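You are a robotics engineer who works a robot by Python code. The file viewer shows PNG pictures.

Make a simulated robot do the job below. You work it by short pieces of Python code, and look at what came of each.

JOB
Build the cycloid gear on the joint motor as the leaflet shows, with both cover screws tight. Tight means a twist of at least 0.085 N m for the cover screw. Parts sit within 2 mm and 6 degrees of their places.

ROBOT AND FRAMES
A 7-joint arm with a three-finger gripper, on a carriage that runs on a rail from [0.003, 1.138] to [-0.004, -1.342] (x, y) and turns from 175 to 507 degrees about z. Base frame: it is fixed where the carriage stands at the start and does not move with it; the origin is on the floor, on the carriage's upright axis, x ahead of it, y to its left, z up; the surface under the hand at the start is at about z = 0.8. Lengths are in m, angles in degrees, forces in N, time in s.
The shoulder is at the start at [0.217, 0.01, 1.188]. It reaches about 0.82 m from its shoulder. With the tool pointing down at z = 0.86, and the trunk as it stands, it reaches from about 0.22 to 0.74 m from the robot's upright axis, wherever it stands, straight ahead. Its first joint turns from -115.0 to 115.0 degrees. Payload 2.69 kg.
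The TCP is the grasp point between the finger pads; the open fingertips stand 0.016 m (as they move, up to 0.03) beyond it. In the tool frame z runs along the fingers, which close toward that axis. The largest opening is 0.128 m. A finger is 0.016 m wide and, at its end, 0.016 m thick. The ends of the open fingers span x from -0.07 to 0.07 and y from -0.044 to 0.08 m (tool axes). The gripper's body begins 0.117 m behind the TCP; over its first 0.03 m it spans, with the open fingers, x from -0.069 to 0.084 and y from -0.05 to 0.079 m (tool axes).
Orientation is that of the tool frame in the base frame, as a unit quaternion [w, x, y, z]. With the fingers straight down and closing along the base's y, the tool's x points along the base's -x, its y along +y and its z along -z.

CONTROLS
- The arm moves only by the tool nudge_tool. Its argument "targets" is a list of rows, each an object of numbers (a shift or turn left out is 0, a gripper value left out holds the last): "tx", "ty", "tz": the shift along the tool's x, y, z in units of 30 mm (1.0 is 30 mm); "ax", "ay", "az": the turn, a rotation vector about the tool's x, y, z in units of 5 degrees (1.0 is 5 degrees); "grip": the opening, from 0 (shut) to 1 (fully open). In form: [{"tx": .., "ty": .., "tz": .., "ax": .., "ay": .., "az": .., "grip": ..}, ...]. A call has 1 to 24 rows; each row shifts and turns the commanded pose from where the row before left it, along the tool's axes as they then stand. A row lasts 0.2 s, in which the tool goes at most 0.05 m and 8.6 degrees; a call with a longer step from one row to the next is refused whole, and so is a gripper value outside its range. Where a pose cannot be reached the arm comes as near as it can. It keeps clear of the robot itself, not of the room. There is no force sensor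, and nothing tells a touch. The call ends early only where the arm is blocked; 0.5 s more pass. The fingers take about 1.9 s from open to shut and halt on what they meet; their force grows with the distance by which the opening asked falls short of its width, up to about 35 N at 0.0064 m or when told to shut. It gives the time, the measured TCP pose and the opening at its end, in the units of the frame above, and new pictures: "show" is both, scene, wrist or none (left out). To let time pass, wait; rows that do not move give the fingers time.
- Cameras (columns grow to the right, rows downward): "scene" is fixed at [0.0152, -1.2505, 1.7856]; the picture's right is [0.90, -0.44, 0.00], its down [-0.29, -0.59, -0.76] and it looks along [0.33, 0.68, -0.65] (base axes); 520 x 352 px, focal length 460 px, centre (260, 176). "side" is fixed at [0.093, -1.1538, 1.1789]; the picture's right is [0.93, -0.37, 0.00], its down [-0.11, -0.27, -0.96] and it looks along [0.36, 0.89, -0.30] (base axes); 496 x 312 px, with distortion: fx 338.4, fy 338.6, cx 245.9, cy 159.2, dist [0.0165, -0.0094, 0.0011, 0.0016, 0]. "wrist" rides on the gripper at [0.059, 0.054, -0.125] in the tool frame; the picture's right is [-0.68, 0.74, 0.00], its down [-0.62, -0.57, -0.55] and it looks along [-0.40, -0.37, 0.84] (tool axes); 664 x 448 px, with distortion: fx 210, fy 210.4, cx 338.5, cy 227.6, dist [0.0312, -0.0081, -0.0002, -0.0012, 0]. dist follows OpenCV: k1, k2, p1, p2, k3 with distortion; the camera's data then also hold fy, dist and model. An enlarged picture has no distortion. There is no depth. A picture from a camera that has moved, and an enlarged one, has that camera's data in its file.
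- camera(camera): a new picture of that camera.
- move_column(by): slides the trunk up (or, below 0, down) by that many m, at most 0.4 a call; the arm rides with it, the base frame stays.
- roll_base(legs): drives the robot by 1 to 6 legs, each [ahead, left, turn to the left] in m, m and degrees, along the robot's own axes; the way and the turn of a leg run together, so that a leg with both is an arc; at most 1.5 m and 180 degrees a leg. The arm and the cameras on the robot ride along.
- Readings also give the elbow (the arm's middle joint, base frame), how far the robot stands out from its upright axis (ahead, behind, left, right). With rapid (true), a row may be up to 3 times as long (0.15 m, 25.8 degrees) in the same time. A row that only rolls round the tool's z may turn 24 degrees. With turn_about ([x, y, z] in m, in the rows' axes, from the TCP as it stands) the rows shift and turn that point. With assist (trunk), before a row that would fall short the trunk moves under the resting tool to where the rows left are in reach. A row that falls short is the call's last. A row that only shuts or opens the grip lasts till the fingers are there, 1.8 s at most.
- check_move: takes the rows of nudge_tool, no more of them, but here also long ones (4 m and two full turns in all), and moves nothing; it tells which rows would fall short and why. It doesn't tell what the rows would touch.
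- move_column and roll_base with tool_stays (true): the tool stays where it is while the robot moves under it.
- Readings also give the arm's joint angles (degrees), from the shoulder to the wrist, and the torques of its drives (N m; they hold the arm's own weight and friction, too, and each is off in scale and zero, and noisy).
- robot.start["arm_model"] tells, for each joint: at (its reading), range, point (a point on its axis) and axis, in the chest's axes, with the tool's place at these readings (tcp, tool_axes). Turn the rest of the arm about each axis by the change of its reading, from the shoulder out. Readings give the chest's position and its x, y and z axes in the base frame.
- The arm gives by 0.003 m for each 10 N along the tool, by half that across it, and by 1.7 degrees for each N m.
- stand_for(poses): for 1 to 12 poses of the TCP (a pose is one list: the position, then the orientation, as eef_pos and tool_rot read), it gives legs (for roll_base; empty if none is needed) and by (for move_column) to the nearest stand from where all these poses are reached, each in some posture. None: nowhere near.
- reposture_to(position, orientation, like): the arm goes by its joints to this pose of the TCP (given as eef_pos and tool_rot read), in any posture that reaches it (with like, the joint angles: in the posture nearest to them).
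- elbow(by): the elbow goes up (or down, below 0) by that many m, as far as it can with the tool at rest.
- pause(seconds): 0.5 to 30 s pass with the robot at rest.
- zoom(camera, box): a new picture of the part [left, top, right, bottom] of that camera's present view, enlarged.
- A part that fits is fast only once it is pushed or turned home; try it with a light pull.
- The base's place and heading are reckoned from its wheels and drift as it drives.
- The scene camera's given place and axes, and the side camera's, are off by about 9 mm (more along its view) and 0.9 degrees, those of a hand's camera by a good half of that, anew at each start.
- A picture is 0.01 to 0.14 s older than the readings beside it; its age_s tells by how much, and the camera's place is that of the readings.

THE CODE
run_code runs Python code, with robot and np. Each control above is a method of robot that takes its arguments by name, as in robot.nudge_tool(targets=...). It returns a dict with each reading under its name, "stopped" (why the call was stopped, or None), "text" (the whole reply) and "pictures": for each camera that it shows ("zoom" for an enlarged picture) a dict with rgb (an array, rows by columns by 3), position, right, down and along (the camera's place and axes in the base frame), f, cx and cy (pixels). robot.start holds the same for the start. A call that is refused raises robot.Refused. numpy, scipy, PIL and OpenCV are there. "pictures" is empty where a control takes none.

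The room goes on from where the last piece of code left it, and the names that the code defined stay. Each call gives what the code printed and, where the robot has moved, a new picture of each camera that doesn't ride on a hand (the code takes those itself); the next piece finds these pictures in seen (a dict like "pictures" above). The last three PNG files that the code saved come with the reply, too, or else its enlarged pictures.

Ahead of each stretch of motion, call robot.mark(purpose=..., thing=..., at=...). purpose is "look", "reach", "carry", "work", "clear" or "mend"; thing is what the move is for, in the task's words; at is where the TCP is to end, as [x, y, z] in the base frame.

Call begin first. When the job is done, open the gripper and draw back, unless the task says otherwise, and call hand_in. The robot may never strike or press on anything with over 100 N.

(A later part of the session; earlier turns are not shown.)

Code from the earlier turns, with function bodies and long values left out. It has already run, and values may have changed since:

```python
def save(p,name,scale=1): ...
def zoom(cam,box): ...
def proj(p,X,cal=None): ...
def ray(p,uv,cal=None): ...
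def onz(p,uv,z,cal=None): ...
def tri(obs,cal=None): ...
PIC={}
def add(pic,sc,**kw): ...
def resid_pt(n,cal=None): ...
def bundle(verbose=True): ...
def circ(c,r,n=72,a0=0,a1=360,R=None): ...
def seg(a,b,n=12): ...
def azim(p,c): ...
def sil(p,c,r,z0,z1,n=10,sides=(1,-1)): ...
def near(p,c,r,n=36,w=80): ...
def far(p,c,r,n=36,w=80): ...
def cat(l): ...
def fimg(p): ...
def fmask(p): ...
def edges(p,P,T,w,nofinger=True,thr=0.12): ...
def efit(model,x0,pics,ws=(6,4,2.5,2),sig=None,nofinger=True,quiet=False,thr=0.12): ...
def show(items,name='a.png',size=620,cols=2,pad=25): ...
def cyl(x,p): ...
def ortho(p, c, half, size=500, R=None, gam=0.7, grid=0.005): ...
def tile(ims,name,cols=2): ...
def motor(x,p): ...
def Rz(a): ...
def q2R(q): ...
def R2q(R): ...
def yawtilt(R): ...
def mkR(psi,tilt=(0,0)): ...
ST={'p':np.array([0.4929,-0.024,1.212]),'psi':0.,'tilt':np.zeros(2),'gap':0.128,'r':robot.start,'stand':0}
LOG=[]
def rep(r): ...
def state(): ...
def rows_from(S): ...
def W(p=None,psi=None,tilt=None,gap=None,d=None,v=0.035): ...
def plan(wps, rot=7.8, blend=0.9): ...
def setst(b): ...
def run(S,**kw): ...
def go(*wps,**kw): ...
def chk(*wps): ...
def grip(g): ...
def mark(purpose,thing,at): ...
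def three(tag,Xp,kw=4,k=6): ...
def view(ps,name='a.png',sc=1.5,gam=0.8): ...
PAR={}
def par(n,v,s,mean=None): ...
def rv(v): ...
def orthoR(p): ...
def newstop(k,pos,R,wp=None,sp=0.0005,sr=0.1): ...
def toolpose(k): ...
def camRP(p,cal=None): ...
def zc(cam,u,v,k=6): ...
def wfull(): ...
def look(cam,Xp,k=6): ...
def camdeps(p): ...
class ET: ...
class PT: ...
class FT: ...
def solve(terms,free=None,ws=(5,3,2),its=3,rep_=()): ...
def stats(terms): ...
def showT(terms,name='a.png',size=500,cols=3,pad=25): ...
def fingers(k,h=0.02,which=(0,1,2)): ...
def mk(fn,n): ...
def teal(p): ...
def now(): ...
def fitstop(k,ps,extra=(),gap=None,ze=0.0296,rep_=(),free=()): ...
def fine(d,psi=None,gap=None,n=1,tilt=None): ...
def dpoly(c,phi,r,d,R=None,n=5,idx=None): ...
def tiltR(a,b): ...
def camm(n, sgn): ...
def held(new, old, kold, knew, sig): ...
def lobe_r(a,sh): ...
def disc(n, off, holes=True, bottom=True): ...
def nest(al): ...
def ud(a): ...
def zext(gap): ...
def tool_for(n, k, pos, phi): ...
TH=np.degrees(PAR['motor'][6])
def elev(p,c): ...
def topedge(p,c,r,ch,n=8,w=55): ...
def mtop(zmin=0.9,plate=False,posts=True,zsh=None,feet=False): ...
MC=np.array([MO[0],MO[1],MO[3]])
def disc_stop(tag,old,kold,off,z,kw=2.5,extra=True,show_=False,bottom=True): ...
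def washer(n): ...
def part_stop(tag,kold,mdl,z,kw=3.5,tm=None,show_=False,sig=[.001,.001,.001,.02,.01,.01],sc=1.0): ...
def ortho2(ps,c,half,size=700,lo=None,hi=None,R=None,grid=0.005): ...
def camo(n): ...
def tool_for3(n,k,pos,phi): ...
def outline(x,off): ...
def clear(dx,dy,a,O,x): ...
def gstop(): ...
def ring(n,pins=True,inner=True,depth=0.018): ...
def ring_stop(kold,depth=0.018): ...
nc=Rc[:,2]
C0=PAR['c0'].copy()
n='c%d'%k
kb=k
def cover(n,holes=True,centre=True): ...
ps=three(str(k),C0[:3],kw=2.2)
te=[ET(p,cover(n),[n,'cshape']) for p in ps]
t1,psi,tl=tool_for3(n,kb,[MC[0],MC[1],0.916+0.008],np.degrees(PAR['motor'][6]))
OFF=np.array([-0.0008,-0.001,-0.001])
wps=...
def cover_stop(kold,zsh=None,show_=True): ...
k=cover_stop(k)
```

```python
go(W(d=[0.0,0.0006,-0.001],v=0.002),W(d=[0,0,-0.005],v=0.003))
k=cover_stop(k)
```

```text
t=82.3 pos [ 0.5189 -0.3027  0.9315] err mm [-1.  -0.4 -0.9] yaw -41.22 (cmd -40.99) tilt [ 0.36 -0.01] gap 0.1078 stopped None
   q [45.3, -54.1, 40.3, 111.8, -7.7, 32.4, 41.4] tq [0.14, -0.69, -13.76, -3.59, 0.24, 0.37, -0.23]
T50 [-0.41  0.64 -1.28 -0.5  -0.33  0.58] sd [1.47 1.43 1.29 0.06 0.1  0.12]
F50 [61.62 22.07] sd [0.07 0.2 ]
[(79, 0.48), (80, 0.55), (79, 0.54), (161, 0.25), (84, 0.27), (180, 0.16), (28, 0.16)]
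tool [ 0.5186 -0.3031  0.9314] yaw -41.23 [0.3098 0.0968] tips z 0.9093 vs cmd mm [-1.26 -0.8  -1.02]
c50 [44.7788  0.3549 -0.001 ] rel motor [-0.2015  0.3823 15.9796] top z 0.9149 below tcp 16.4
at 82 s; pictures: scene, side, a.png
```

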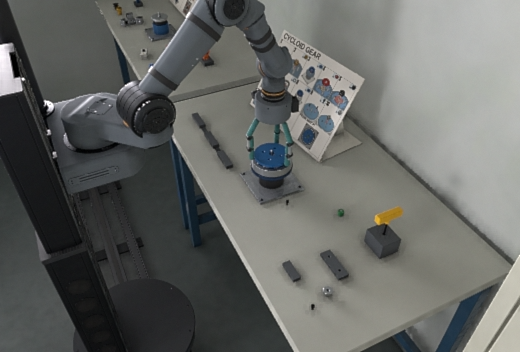

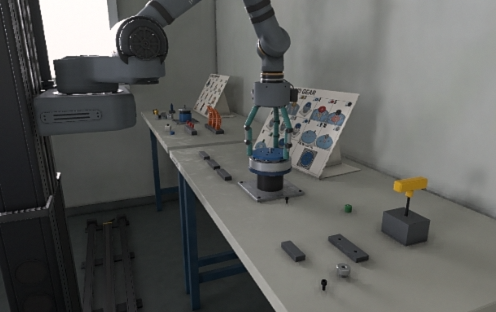

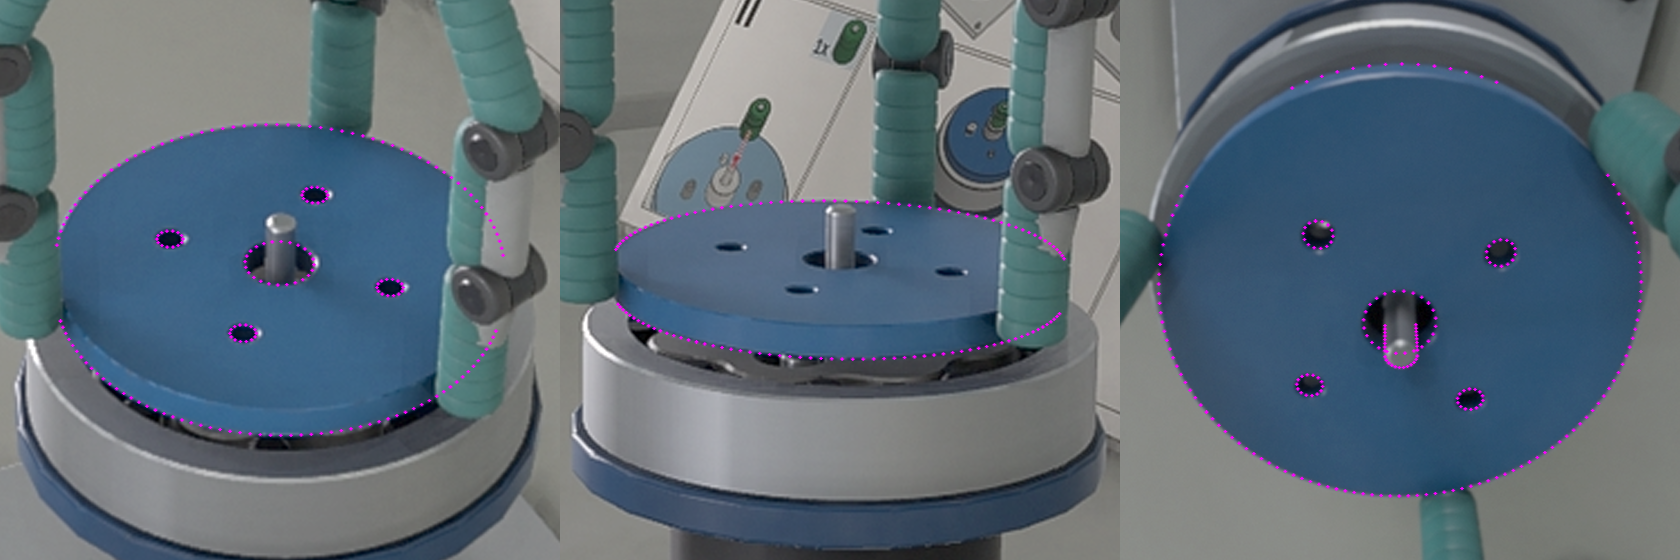

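```python
go(W(d=[0.0001,-0.0003,-0.0068],v=0.003))
k=cover_stop(k,show_=False)
if PAR['c%d'%k][2]<0.9092:
    mark('clear','cover',ST['p']); grip(0.116)
    kold=k; k=len(LOG); ps=three(str(k),[MC[0],MC[1],0.905],kw=2.2,k=6); n='cS'
    par(n,PAR['c%d'%kold],[.001,.001,.002,.02,.01,.01]); te=[ET(p,cover(n),[n]) for p in ps]
    ts=fitstop(k,ps,te+[ET(ps[2],mtop(0.909,posts=False,zsh=0.908),['motor'],1.0)],ze=zext(0.116),free=[n]); print(np.degrees(PAR[n][3:]),(PAR[n][:3]-MC)*1000,PAR[n][2]); view(ps,'a.png',1.4)
```

```text
t=83.4 pos [ 0.5185 -0.3011  0.925 ] err mm [-1.5  1.5 -0.6] yaw -41.22 (cmd -40.99) tilt [0.25 0.03] gap 0.1078 stopped None
   q [45.3, -54.2, 41.4, 111.9, -7.5, 31.0, 42.1] tq [-0.66, -1.36, -13.5, -2.81, 0.47, 0.57, -0.35]
T51 [-0.7   1.26 -1.3   0.43 -1.59  0.13] sd [1.48 1.42 1.31 0.06 0.1  0.12]
F51 [61.67 22.06] sd [0.07 0.2 ]
[(79, 0.47), (79, 0.56), (77, 0.55), (160, 0.33), (83, 0.34), (170, 0.23), (28, 0.39)]
tool [ 0.5184 -0.303   0.9249] yaw -41.25 [0.153  0.1305] tips z 0.9029 vs cmd mm [-1.56 -0.36 -0.64]
c51 [44.4799  0.2378  0.0557] rel motor [-0.3687  0.4506  9.6034] top z 0.9086 below tcp 16.4
t=84.0 pos [ 0.5187 -0.3018  0.925 ] err mm [-1.3  0.8 -0.6] yaw -41.22 (cmd -40.99) tilt [0.25 0.03] gap 0.116 stopped None
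   q [45.2, -54.2, 41.4, 111.8, -7.6, 30.9, 42.3] tq [1.07, -0.31, -13.42, -3.43, 0.19, 0.03, -0.27]
T52 [-0.86  0.27 -1.38 -0.27 -0.35 -0.01] sd [1.38 1.34 1.21 0.05 0.09 0.11]
F52 [66.17 19.18] sd [0.06 0.15]
[(88, 0.54), (90, 0.64), (89, 0.42), (160, 0.23), (90, 0.26), (179, 0.22), (36, 0.33)]
tool [ 0.5185 -0.3018  0.9244] yaw -41.26 [0.121  0.0163] tips z 0.9053 vs cmd mm [-1.48  0.84 -1.14]
[44.4734 -0.252   0.0533] [-0.326   0.371   9.1219] 0.908090829769231
at 84 s; pictures: scene, side, a.png
```

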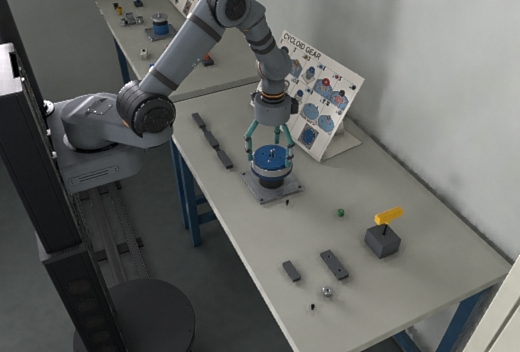

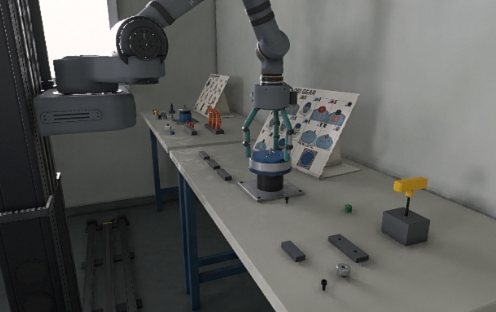

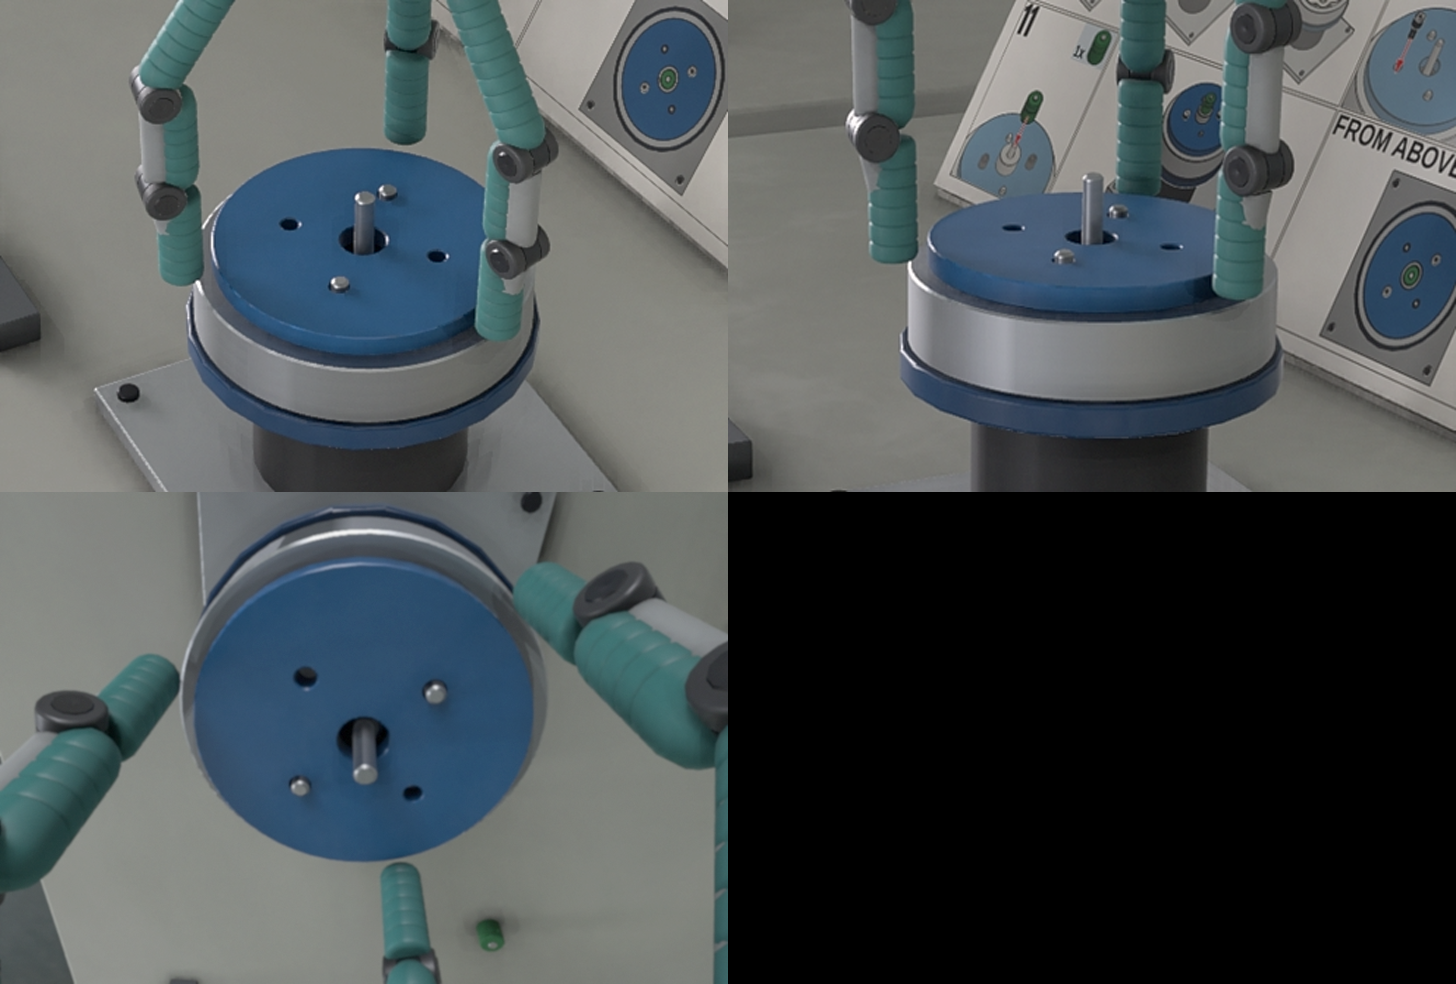

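```python
def screw(n,shank=True,zmin=None):
    # x,y,ztop,phi,tiltx,tilty
    def fn(p):
        x=PAR[n]; rh,hh,rs,L=PAR['sshape']; R=tiltR(x[4],x[5]); c=x[:3]; u=R[:,2]; az=azim(p,c); l=[]
        def sl(r,d0,d1,m):
            for s in (1,-1):
                o=R@(r*ud(az+s*89)); l.append(seg(c+o-u*d0,c+o-u*d1,m))
        sl(rh,0.0012,hh-0.0008,8)
        l.append(circ(c-u*0.0006,rh,14,az+115,az+245,R) if elev(p,c)>45 else circ(c,rh-0.0006,12,az+130,az+230,R))
        if shank:
            l+= [circ(c-u*(hh-.0002),rh-.0001,4,az+s*50,az+s*75,R) for s in (1,-1)]
            if p['cam']!='wrist':
                sl(rs,hh+(0.002 if p['cam']=='side' else .004),hh+L-0.001,8)
                if zmin is None: l.append(circ(c-u*(hh+L),rs-0.0005,6,az-45,az+45,R))
        return l
    return fn
par('sshape',[0.0047,0.0065,0.0027,0.012],[.001,.002,.001,.002])
tt=[]
for n,q in (('s1','p_sc1'),('s2','p_sc2')):
    c=PAR[q]; par(n,[c[0],c[1],0.8185,0,0,0],[.002,.002,.001,1e-5,1e-5,1e-5])
    PIC['s'+n]=look('scene',c); PIC['d'+n]=look('side',c)
    tt+=[ET(PIC[c_+n],screw(n),[n,'sshape']) for c_ in 'sd']
tt+=[ET(PIC[w],screw('s1'),['s1','sshape']) for w in ('w5','w8','w39')]
solve(tt,free=['s1','s2','sshape'],ws=(4,3,2),rep_=['s1','s2','sshape']); stats(tt); showT(tt,'a.png',size=400,cols=4,pad=15)
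kc=np.array([0.667,-0.664,0.89]); PIC['sK']=look('scene',kc); PIC['dK']=look('side',kc,5)
save(PIC['dK'],'b.png',2.6); save(PIC['w1K'],'c.png',2)
for q in ('t1','t2','t3','bush','cap'): print(q,PAR['p_'+q])
```

```text
s1 [ 515.61 -413.09  817.83    0.     -0.     -0.  ] sd [0.05 0.06 0.11 0.01 0.01 0.01]
s2 [ 400.1  -750.74  818.74    0.     -0.     -0.  ] sd [0.15 0.19 0.22 0.01 0.01 0.01]
sshape [ 4.63  6.49  2.69 11.31] sd [0.04 0.18 0.06 0.19]
[(58, 0.23), (58, 0.31), (58, 0.22), (58, 0.52), (38, 0.19), (12, 0.26), (36, 0.47)]
t1 [ 0.6378 -0.6295  0.8501]
t2 [ 0.6386 -0.6979  0.8501]
t3 [ 0.6976 -0.6987  0.85  ]
bush [ 0.4557 -0.7301  0.8183]
cap [ 0.6363 -0.5157  0.8165]
at 84 s; pictures: a.png, b.png, c.png
```

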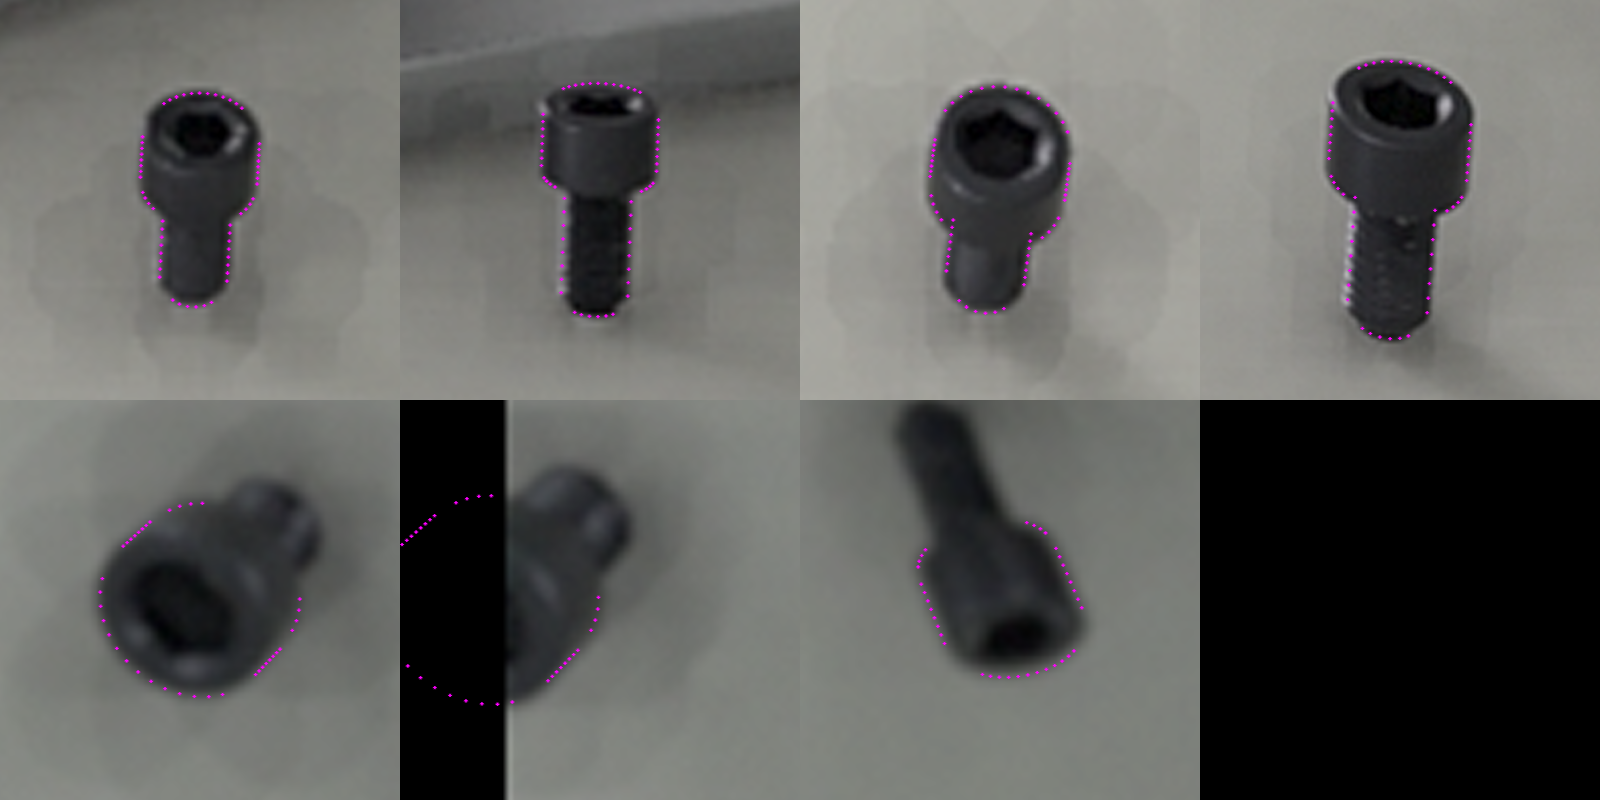

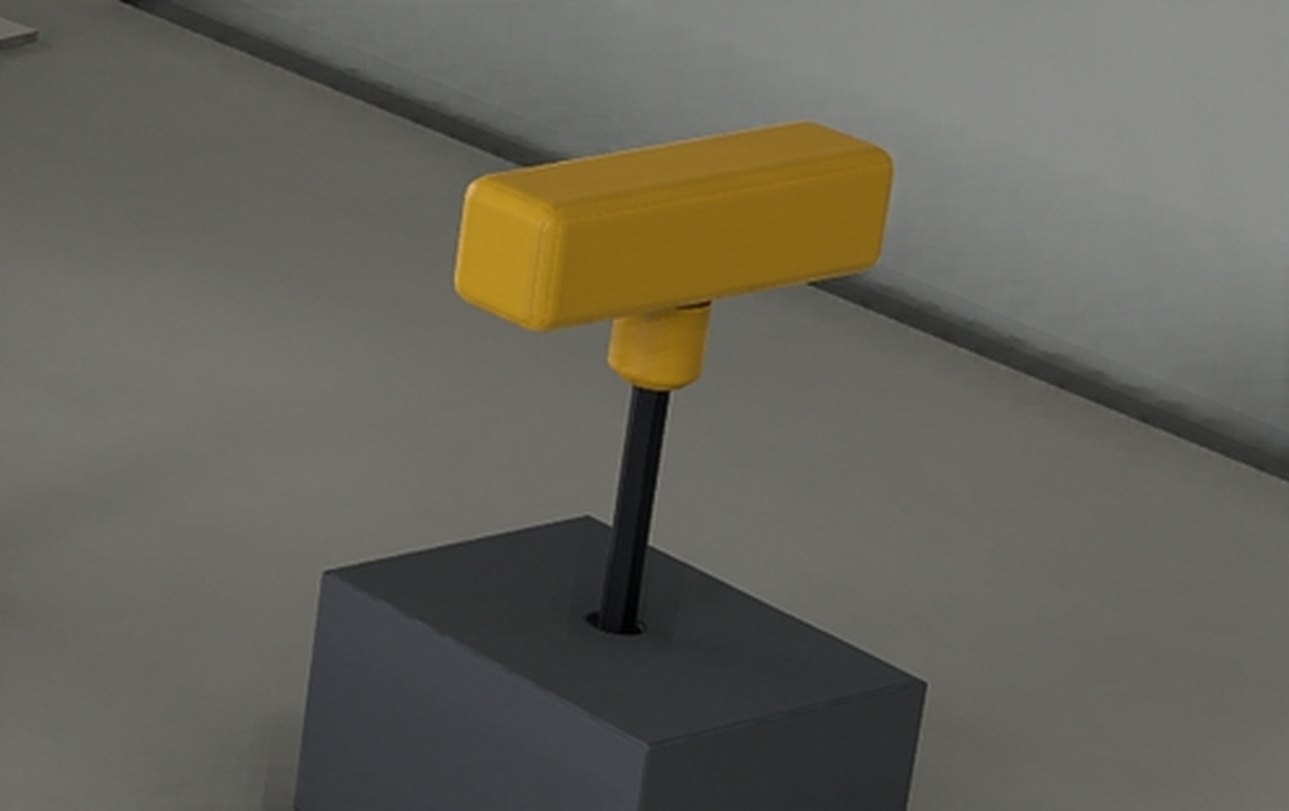

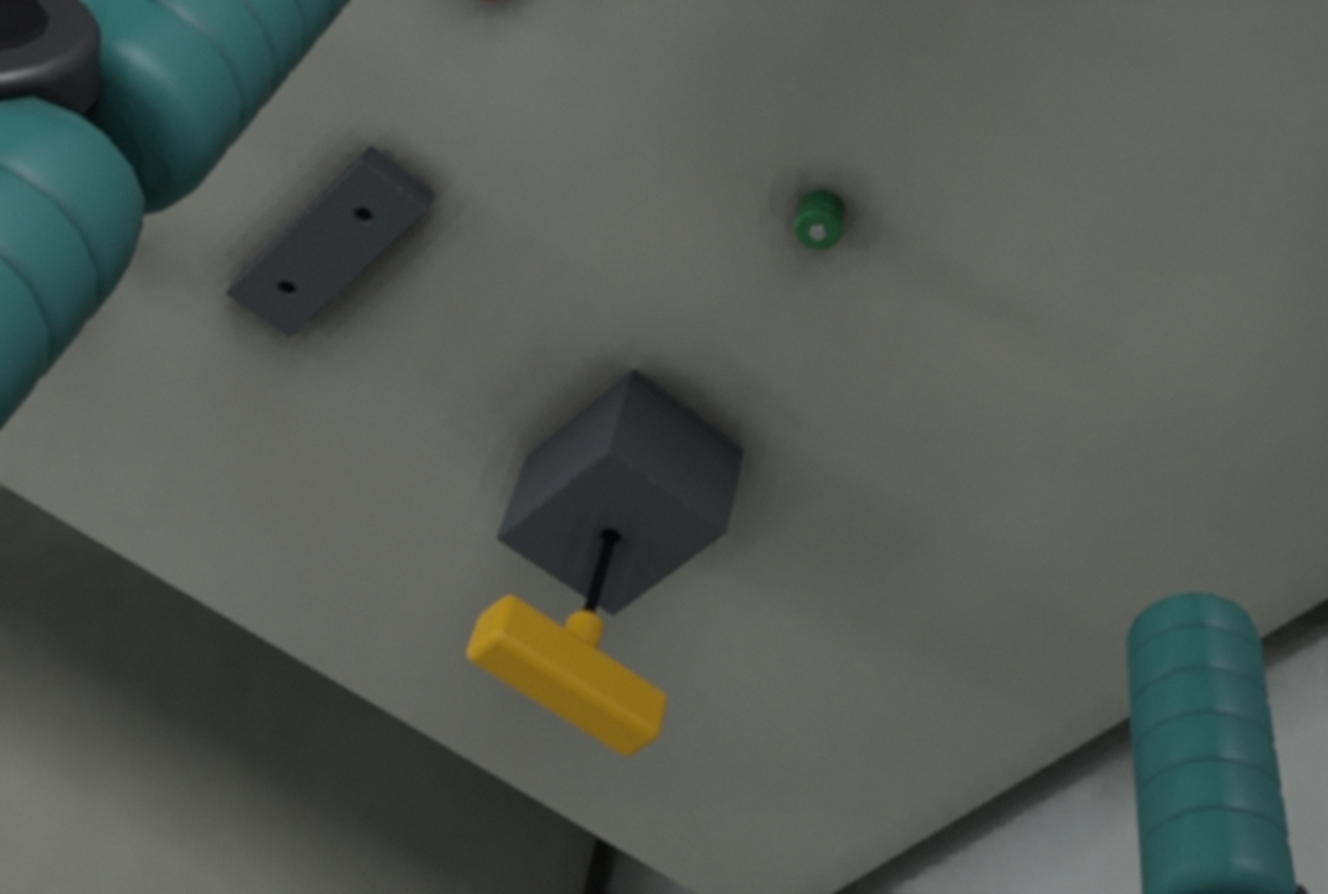

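```python
S1=PAR['s1'].copy(); ZG=0.0284-0.0055
tgt=np.array([S1[0],S1[1],S1[2]+ZG]); OFF=np.array([-0.0008,-0.0008,-0.0005])
wps=[W(d=[0,0,0.03],psi=-33,v=0.025),W([0.518,-0.325,0.985],psi=-5,gap=0.020),W([S1[0],S1[1]-0.003,0.965],psi=35),W(tgt-OFF+[0,0,0.05],psi=82),W(tgt-OFF+[0,0,0.013],psi=90,v=0.018)]
chk(*wps); mark('reach','first cover screw',tgt); go(*wps)
k=len(LOG); ps=three(str(k),S1[:3]+[0,0,0.005],kw=5)
te=[ET(ps[2],screw('s1'),['s1'])]+tt[:2]
ts=fitstop(k,ps,te,ze=zext(0.02),free=['s1'],rep_=['s1']); S1=PAR['s1'].copy(); tgt=np.array([S1[0],S1[1],S1[2]+ZG]); print('to go',(tgt-toolpose(k)[0])*1000); showT(ts[:4],cols=2,size=500)
```

```text
19 rows; every row is in reach
t=88.4 pos [ 0.5162 -0.4116  0.8534] err mm [-0.2  0.7 -0.8] yaw 90.00 (cmd 90.00) tilt [ 0.08 -0.24] gap 0.0208 stopped None
   q [59.8, -55.3, 56.2, 102.2, -6.2, 24.9, -100.7] tq [0.53, 0.3, -14.67, -3.3, 0.09, 0.23, -0.24]
T53 [-0.15 -1.16 -0.05 -0.1  -0.13 -0.6 ] sd [1.69 1.63 1.67 0.14 0.22 0.23]
F53 [18.23 28.18] sd [0.04 0.12]
s1 [ 515.78 -412.7   817.59    0.     -0.     -0.  ] sd [0.14 0.23 0.2  0.01 0.01 0.01]
[(88, 0.56), (90, 0.47), (71, 0.57), (38, 0.23), (58, 0.15), (58, 0.35)]
tool [ 0.5148 -0.4112  0.8529] yaw 90.04 [ 0.0343 -0.2798] tips z 0.8247 vs cmd mm [-1.65  1.11 -1.34]
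to go [  1.0246  -1.5267 -12.3955]
at 88 s; pictures: scene, side, a.png
```

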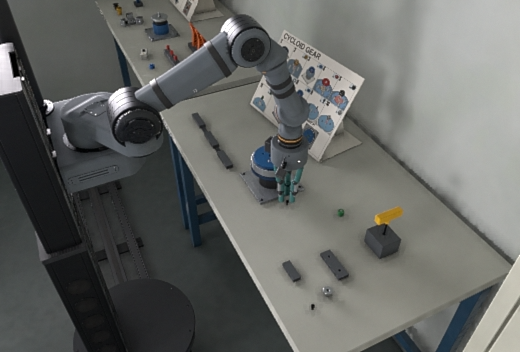

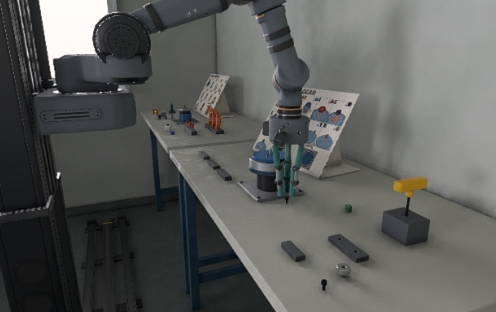

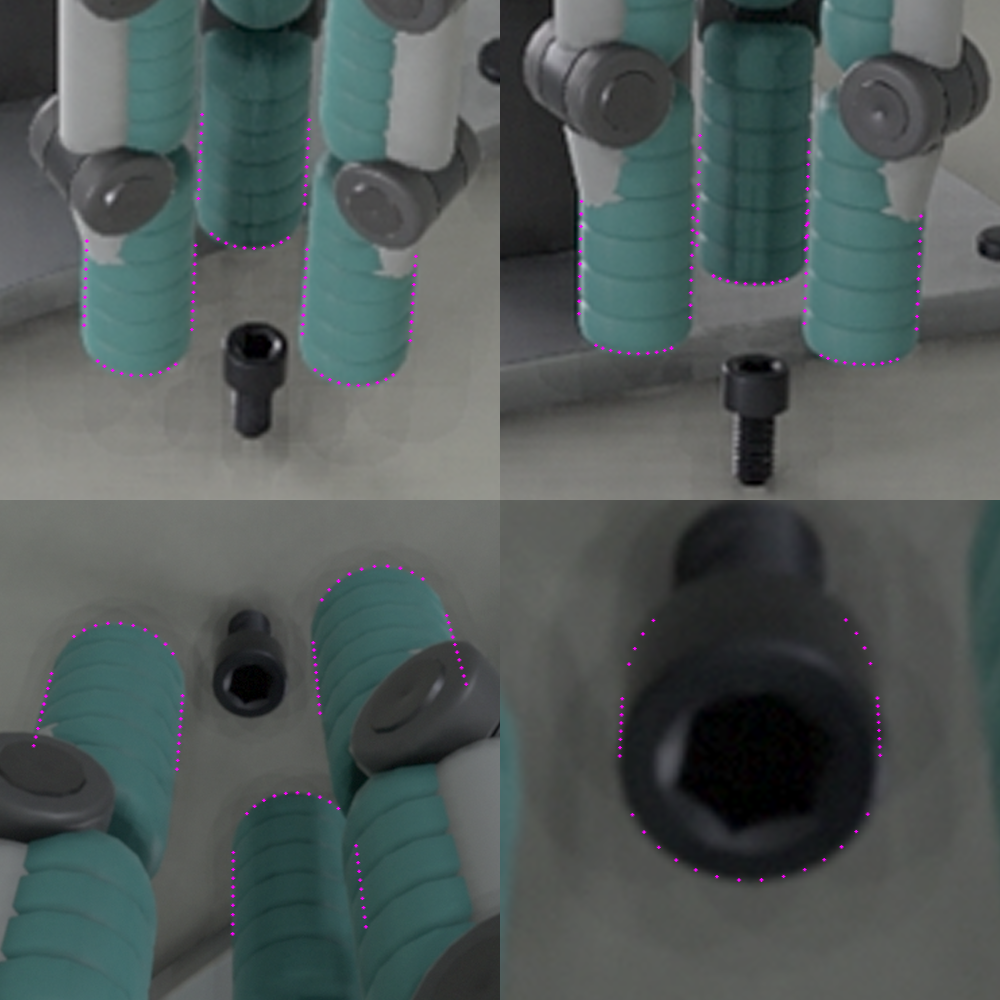

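```python
go(W(d=[0.0009,-0.0014,-0.006],v=0.006),W(d=[0,0,-0.0078],v=0.005))
def sstop(n,ze=0.0282):
    k=len(LOG); ps=three(str(k),PAR[n][:3],kw=5); te=[ET(ps[2],screw(n),[n])]
    ts=fitstop(k,ps,te,ze=ze); e=PAR[n][:2]-toolpose(k)[0][:2]; print('screw rel tool',e*1000); return k,ps,e
k,ps,e=sstop('s1'); view(ps,'a.png',1.2)
```

```text
t=89.6 pos [ 0.516  -0.4146  0.8383] err mm [-1.3 -0.9 -2.1] yaw 90.00 (cmd 90.00) tilt [ 0.08 -0.24] gap 0.0208 stopped None
   q [59.8, -54.9, 58.8, 101.1, -5.7, 23.2, -100.6] tq [1.16, -0.29, -15.13, -2.71, 0.17, 0.08, -0.27]
T54 [ 0.04 -0.07 -0.35 -0.31 -0.01 -0.01] sd [1.71 1.69 1.67 0.11 0.13 0.22]
F54 [18.22 28.21] sd [0.04 0.12]
[(88, 0.45), (79, 0.31), (70, 0.54), (38, 0.36)]
tool [ 0.5148 -0.4138  0.8384] yaw 89.97 [ 0.0991 -0.1787] tips z 0.8101 vs cmd mm [-2.54 -0.11 -2.08]
screw rel tool [1.0122 1.0902]
at 90 s; pictures: scene, side, a.png
```

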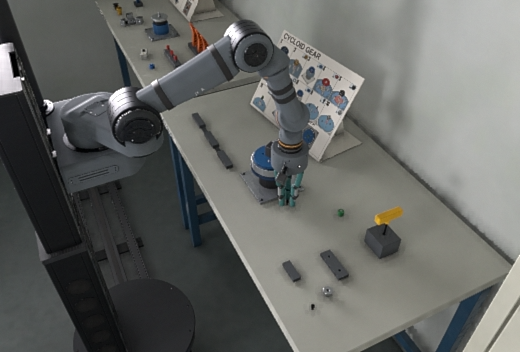

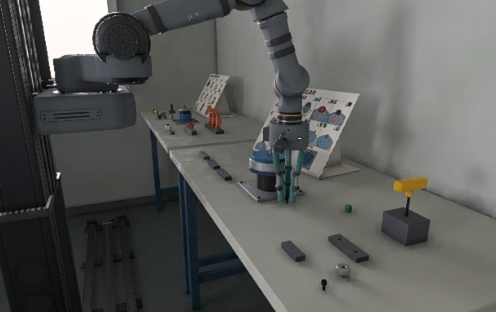

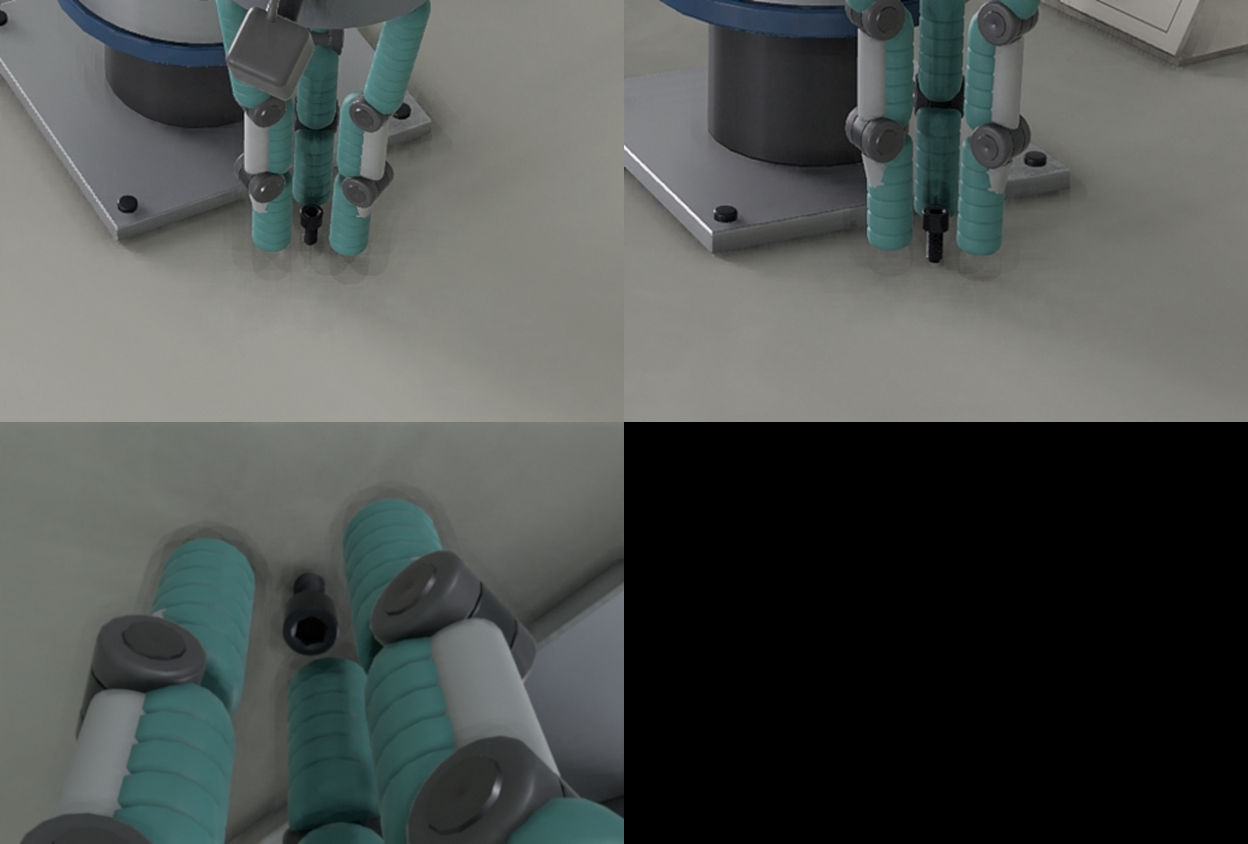

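```python
fine([0.001,0.001,0.0005])
k,ps,e=sstop('s1')
if np.hypot(*e)<0.0007:
    grip(0.004)
    k=len(LOG); ps=three(str(k),PAR['s1'][:3],kw=6); n='s%d'%k; kb=k
    par(n,PAR['s1'],[.001,.001,.001,1e-5,.05,.05]); te=[ET(p,screw(n),[n]) for p in ps]
    ts=fitstop(k,ps,te,ze=0.0272,free=[n],rep_=[n]); showT(ts,size=450,pad=30)
else: view(ps,'a.png',1.2)
```

```text
t=90.2 pos [ 0.5163 -0.4129  0.8395] err mm [-2.  -0.2 -1.4] yaw 89.84 (cmd 90.00) tilt [ 0.08 -0.24] gap 0.0208 stopped None
   q [59.6, -54.9, 58.6, 101.1, -5.8, 23.4, -100.4] tq [0.36, -0.11, -14.96, -3.08, 0.0, 0.25, -0.19]
T55 [ 0.09 -0.44 -0.33 -0.09  0.25  0.04] sd [1.71 1.69 1.67 0.11 0.12 0.23]
F55 [18.21 28.42] sd [0.05 0.13]
[(87, 0.64), (84, 0.43), (71, 0.68), (38, 0.37)]
tool [ 0.5157 -0.4122  0.8392] yaw 89.88 [ 0.0241 -0.2102] tips z 0.8108 vs cmd mm [-2.59  0.52 -1.7 ]
screw rel tool [ 0.0669 -0.5376]
t=91.8 pos [ 0.5164 -0.4123  0.8394] err mm [-1.9  0.4 -1.5] yaw 89.84 (cmd 90.00) tilt [ 0.08 -0.24] gap 0.0097 stopped None
   q [59.5, -54.7, 58.6, 101.0, -5.8, 23.5, -100.5] tq [0.65, -0.45, -15.22, -2.74, 0.03, 0.06, -0.21]
T56 [-0.14 -0.1   0.03  0.34 -0.86 -0.65] sd [1.73 1.73 1.73 0.18 0.28 0.25]
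F56 [12.4  27.21] sd [0.05 0.13]
s56 [ 515.51 -413.18  817.51    0.      3.03  -78.83] sd [ 0.23  0.33  0.29  0.01 27.34 16.25]
[(67, 0.76), (62, 0.42), (52, 0.83), (14, 0.28), (25, 0.51), (9, 0.6)]
tool [ 0.5167 -0.4127  0.8392] yaw 89.88 [ 0.0628 -0.1897] tips z 0.8120 vs cmd mm [-1.59 -0.05 -1.69]
at 92 s; pictures: scene, side, a.png
```

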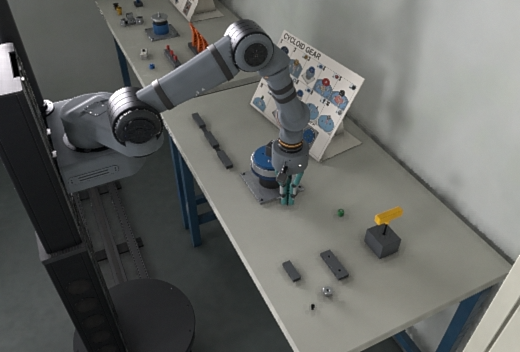

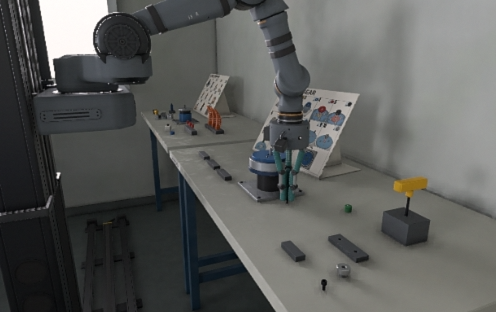

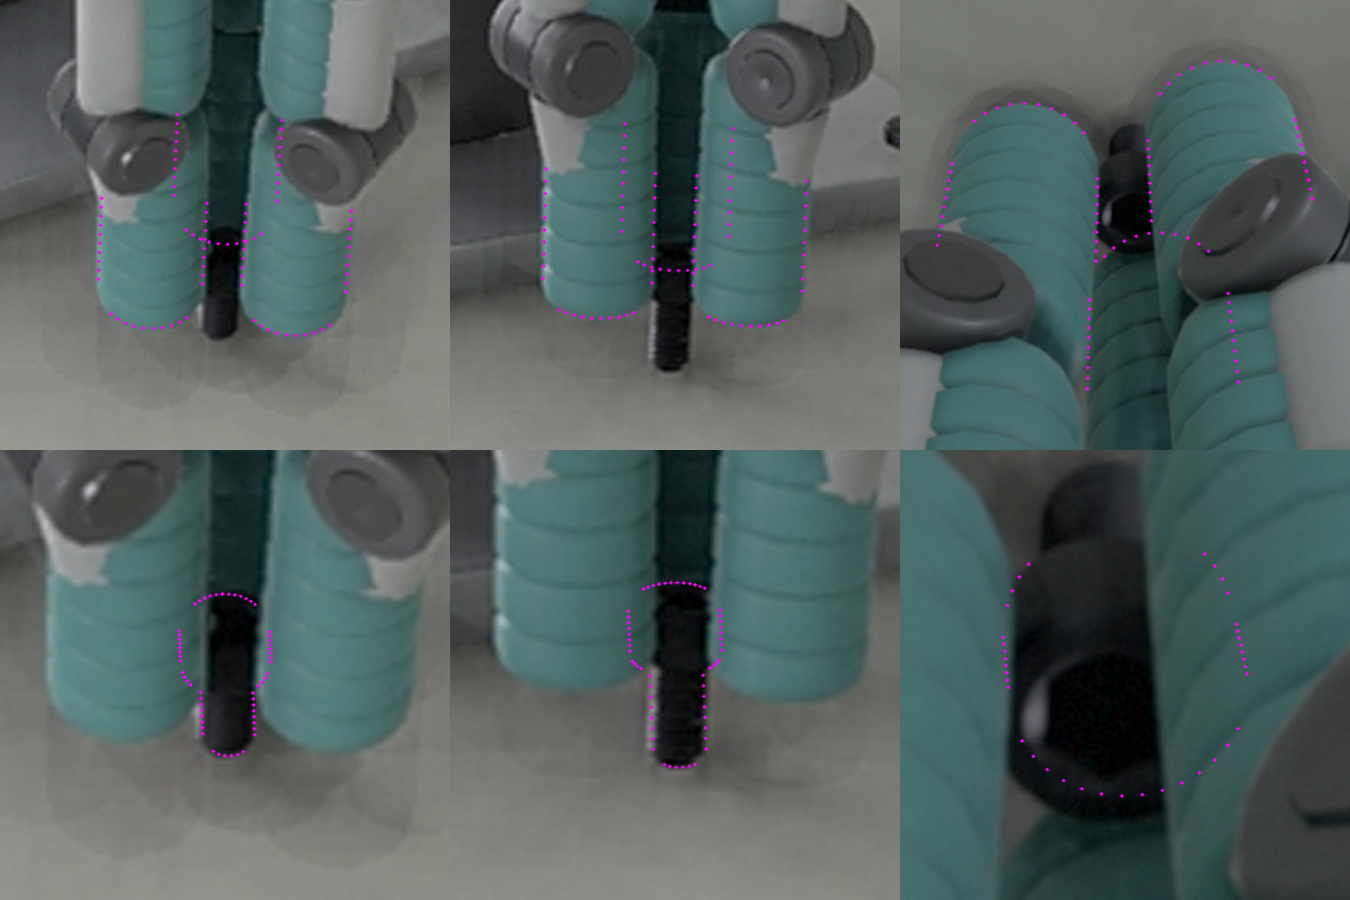

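```python
CS=PAR['cS'].copy(); ZC=CS[2]
HA=MC+0.02753*ud(TH+90); HB=MC+0.02753*ud(TH+270); HA[2]=HB[2]=ZC
cA=CS[:3]+0.02753*ud(np.degrees(CS[3])+90); cB=CS[:3]+0.02753*ud(np.degrees(CS[3])+270); print(HA,HB,cA,cB)
HA=(HA+cA)/2; HB=(HB+cB)/2; HA[2]=HB[2]=ZC
TIP=0.0392; OFF=np.array([-0.0016,-0.0002,-0.0015]); t1=HB+[0,0,TIP+0.0045]
wps=[W(d=[0,-0.002,0.06],psi=105),W([0.52,-0.405,0.965],psi=122),W(t1-OFF+[-0.002,-0.012,0.032],psi=146,v=0.03),W(t1-OFF+[0,0,0.016],psi=150,v=0.015),W(t1-OFF,v=0.009)]
chk(*wps); mark('carry','first cover screw',HB+[0,0,TIP-0.008]); go(*wps)
def covtop(p):
    x=PAR['cS']; Ro,th,rc,Rh,r1,r2=PAR['cshape']; c=x[:3]; az=azim(p,c)
    l=[circ(c-[0,0,0.0006],Ro,90,az+60,az+300)] if p['cam']=='wrist' else [circ(c-[0,0,.0003],Ro-.0003,60,az+95,az+265)]
    l+=[circ(c-[0,0,.0005],rc,16,az-110,az+110)]
    if p['cam']=='wrist':
        for i in (1,3): l.append(circ(c-[0,0,.0005]+Rh*ud(np.degrees(x[3])+90*i),r1,16))
    return l+mtop(0.909,posts=False,zsh=0.908)(p)+[topedge(p,MC+0.02753*ud(TH+180*i)+[0,0,PAR['motor'][10]-MC[2]],0.003,0.001,10,80) for i in (0,1)]
def hstop(H,ze=0.0272,kw=2.5,show_=True):
    k=len(LOG); ps=three(str(k),H+[0,0,0.008],kw=kw); te=[ET(ps[2],covtop,['cS','motor'])]
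    ts=fitstop(k,ps,te,ze=ze); tp,tR=toolpose(k); tip=tp+tR[:,2]*TIP; print('tip rel hole',(tip-H)*1000)
    if show_:
        ring_=[circ(H,0.0033,16),circ(tip,0.0023,12)]
        show([(ps[0],ring_+[circ(H+[0,0,.012],.012,4)]),(ps[1],ring_+[circ(H+[0,0,.012],.012,4)]),(ps[2],covtop(ps[2])+ring_[1:])],'a.png',560,3)
    return k,ps,tip-H
k,ps,e=hstop(HB)
```

```text
[ 0.4993 -0.2837  0.9081] [ 0.5381 -0.3228  0.9081] [ 0.4991 -0.2832  0.9081] [ 0.5377 -0.3225  0.9081]
12 rows; every row is in reach
t=94.7 pos [ 0.5364 -0.3213  0.9539] err mm [-3.1  1.1  0.6] yaw 149.98 (cmd 150.00) tilt [0.17 0.19] gap 0.0097 stopped None
   q [51.0, -57.8, 41.3, 102.4, -10.7, 42.4, -154.2] tq [1.24, -0.29, -14.39, -3.94, 0.09, 0.03, -0.25]
T57 [-0.73 -0.92  0.45  0.19 -1.14 -0.85] sd [1.61 1.5  1.61 0.09 0.12 0.16]
F57 [12.57 27.25] sd [0.09 0.17]
[(64, 0.53), (65, 0.52), (48, 0.41), (81, 0.26)]
tool [ 0.5369 -0.3224  0.9523] yaw 150.04 [0.1592 0.1075] tips z 0.9250 vs cmd mm [-2.6   0.01 -1.  ]
tip rel hole [-1.0718  0.3181  4.9978]
at 95 s; pictures: scene, side, a.png
```

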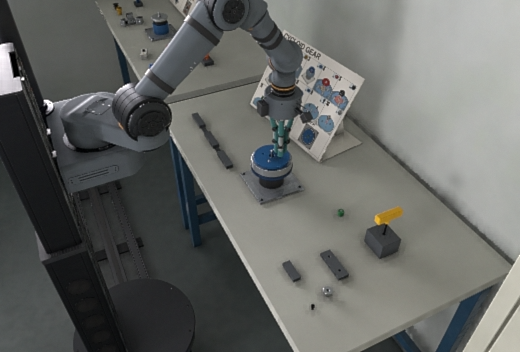

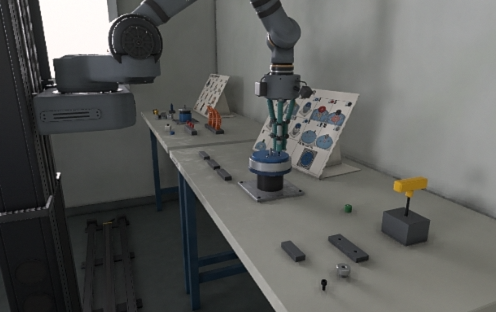

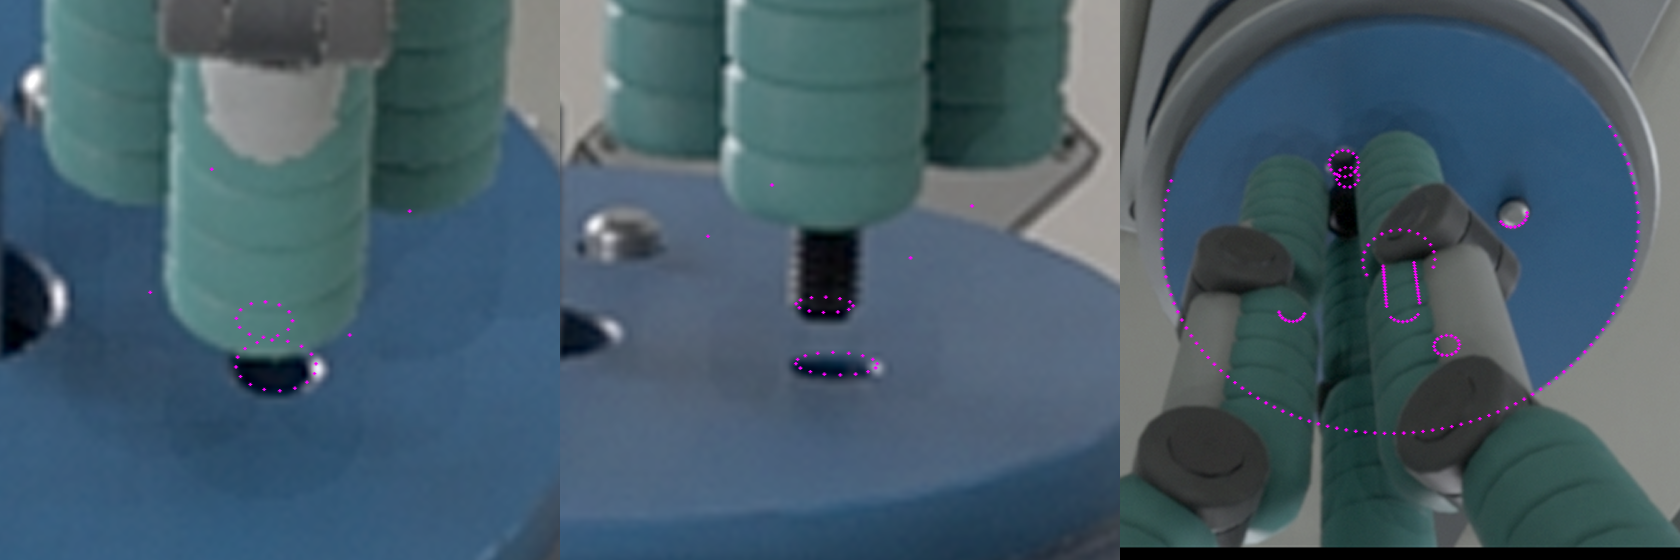

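```python
tp,tR=toolpose(k); pz=look('wrist',tp+tR[:,2]*0.033,6)
def scr_model(p,tp,tR,tip=0.0394):
    az=azim(p,tp); return [circ(tp+tR[:,2]*(tip-0.0007),0.0028,16),circ(tp+tR[:,2]*(tip-0.018),0.0042,24),circ(HB,0.0033,20)]
pz2=dict(pz); pz2['rgb']=(255*np.clip(pz['rgb']/130.,0,1)).astype(np.uint8)
show([(pz2,scr_model(pz,tp,tR)),(ps[1],scr_model(ps[1],tp,tR))],'a.png',700,2,pad=30)
vals=np.array([robot.camera(camera='side').get('joint torques',[np.nan]*7) for _ in range(5)]); print(vals); print(robot.camera(camera='side')['text'])
```

```text
[[nan nan nan nan nan nan nan]
 [nan nan nan nan nan nan nan]
 [nan nan nan nan nan nan nan]
 [nan nan nan nan nan nan nan]
 [nan nan nan nan nan nan nan]]
taken
at 95 s; pictures: a.png
```

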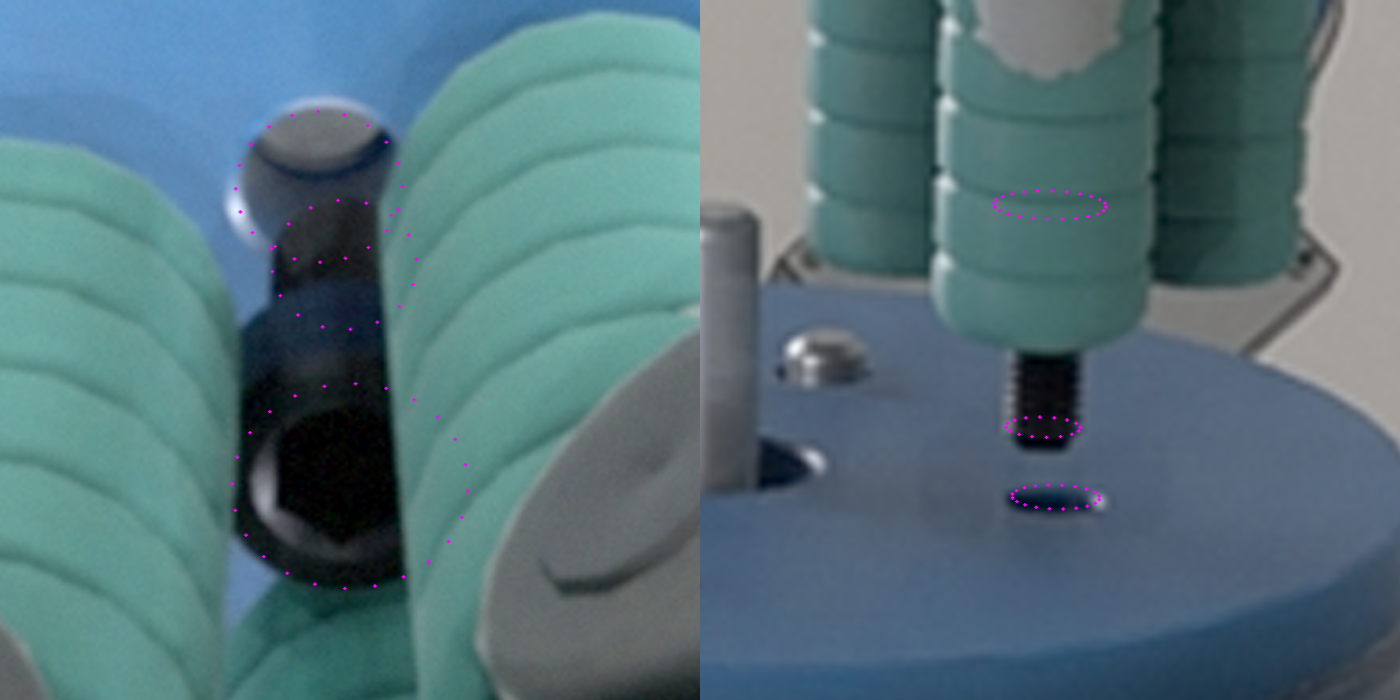

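```python
TIP=0.0395
fine([0.001,-0.0003,-0.003],n=2)
k,ps,e=hstop(HB)
if np.hypot(*e[:2])>0.0008:
    fine([-e[0],-e[1],0]); k,ps,e=hstop(HB)
if np.hypot(*e[:2])<=0.0008:
    go(W(d=[-e[0],-e[1],-0.001],v=0.002),W(d=[0,0,-0.0072-e[2]+0.001],v=0.003))
    k,ps,e=hstop(HB)
```

```text
t=95.3 pos [ 0.538  -0.3238  0.9492] err mm [-2.5 -1.1 -1.1] yaw 149.98 (cmd 150.00) tilt [0.17 0.19] gap 0.0097 stopped None
   q [51.0, -57.7, 41.8, 102.2, -10.5, 42.0, -154.3] tq [0.32, 0.35, -13.93, -4.55, 0.04, 0.1, -0.24]
T58 [ 0.21 -0.48  0.7  -0.37 -0.19  0.32] sd [1.61 1.51 1.63 0.09 0.13 0.16]
F58 [12.64 27.  ] sd [0.09 0.17]
[(65, 0.52), (66, 0.54), (46, 0.39), (81, 0.41)]
tool [ 0.5376 -0.3235  0.9495] yaw 150.01 [0.2224 0.1204] tips z 0.9225 vs cmd mm [-2.93 -0.76 -0.78]
tip rel hole [-0.4153 -0.7033  1.9227]
t=95.7 pos [ 0.5381 -0.3239  0.9486] err mm [-2.8 -1.9 -1.7] yaw 149.98 (cmd 150.00) tilt [0.17 0.19] gap 0.0097 stopped None
   q [51.0, -57.7, 42.0, 102.2, -10.5, 41.8, -154.3] tq [0.92, -0.23, -14.08, -4.2, 0.14, 0.06, -0.2]
T59 [ 0.27 -0.58  0.25  0.51 -0.48  0.69] sd [1.63 1.53 1.64 0.09 0.13 0.16]
F59 [12.65 26.92] sd [0.09 0.18]
[(64, 0.4), (66, 0.47), (42, 0.38), (76, 0.51)]
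tool [ 0.5378 -0.3236  0.9484] yaw 150.00 [0.144  0.1446] tips z 0.9215 vs cmd mm [-3.1  -1.58 -1.91]
tip rel hole [-0.1836 -0.8799  0.7924]
at 96 s; pictures: scene, side, a.png
```

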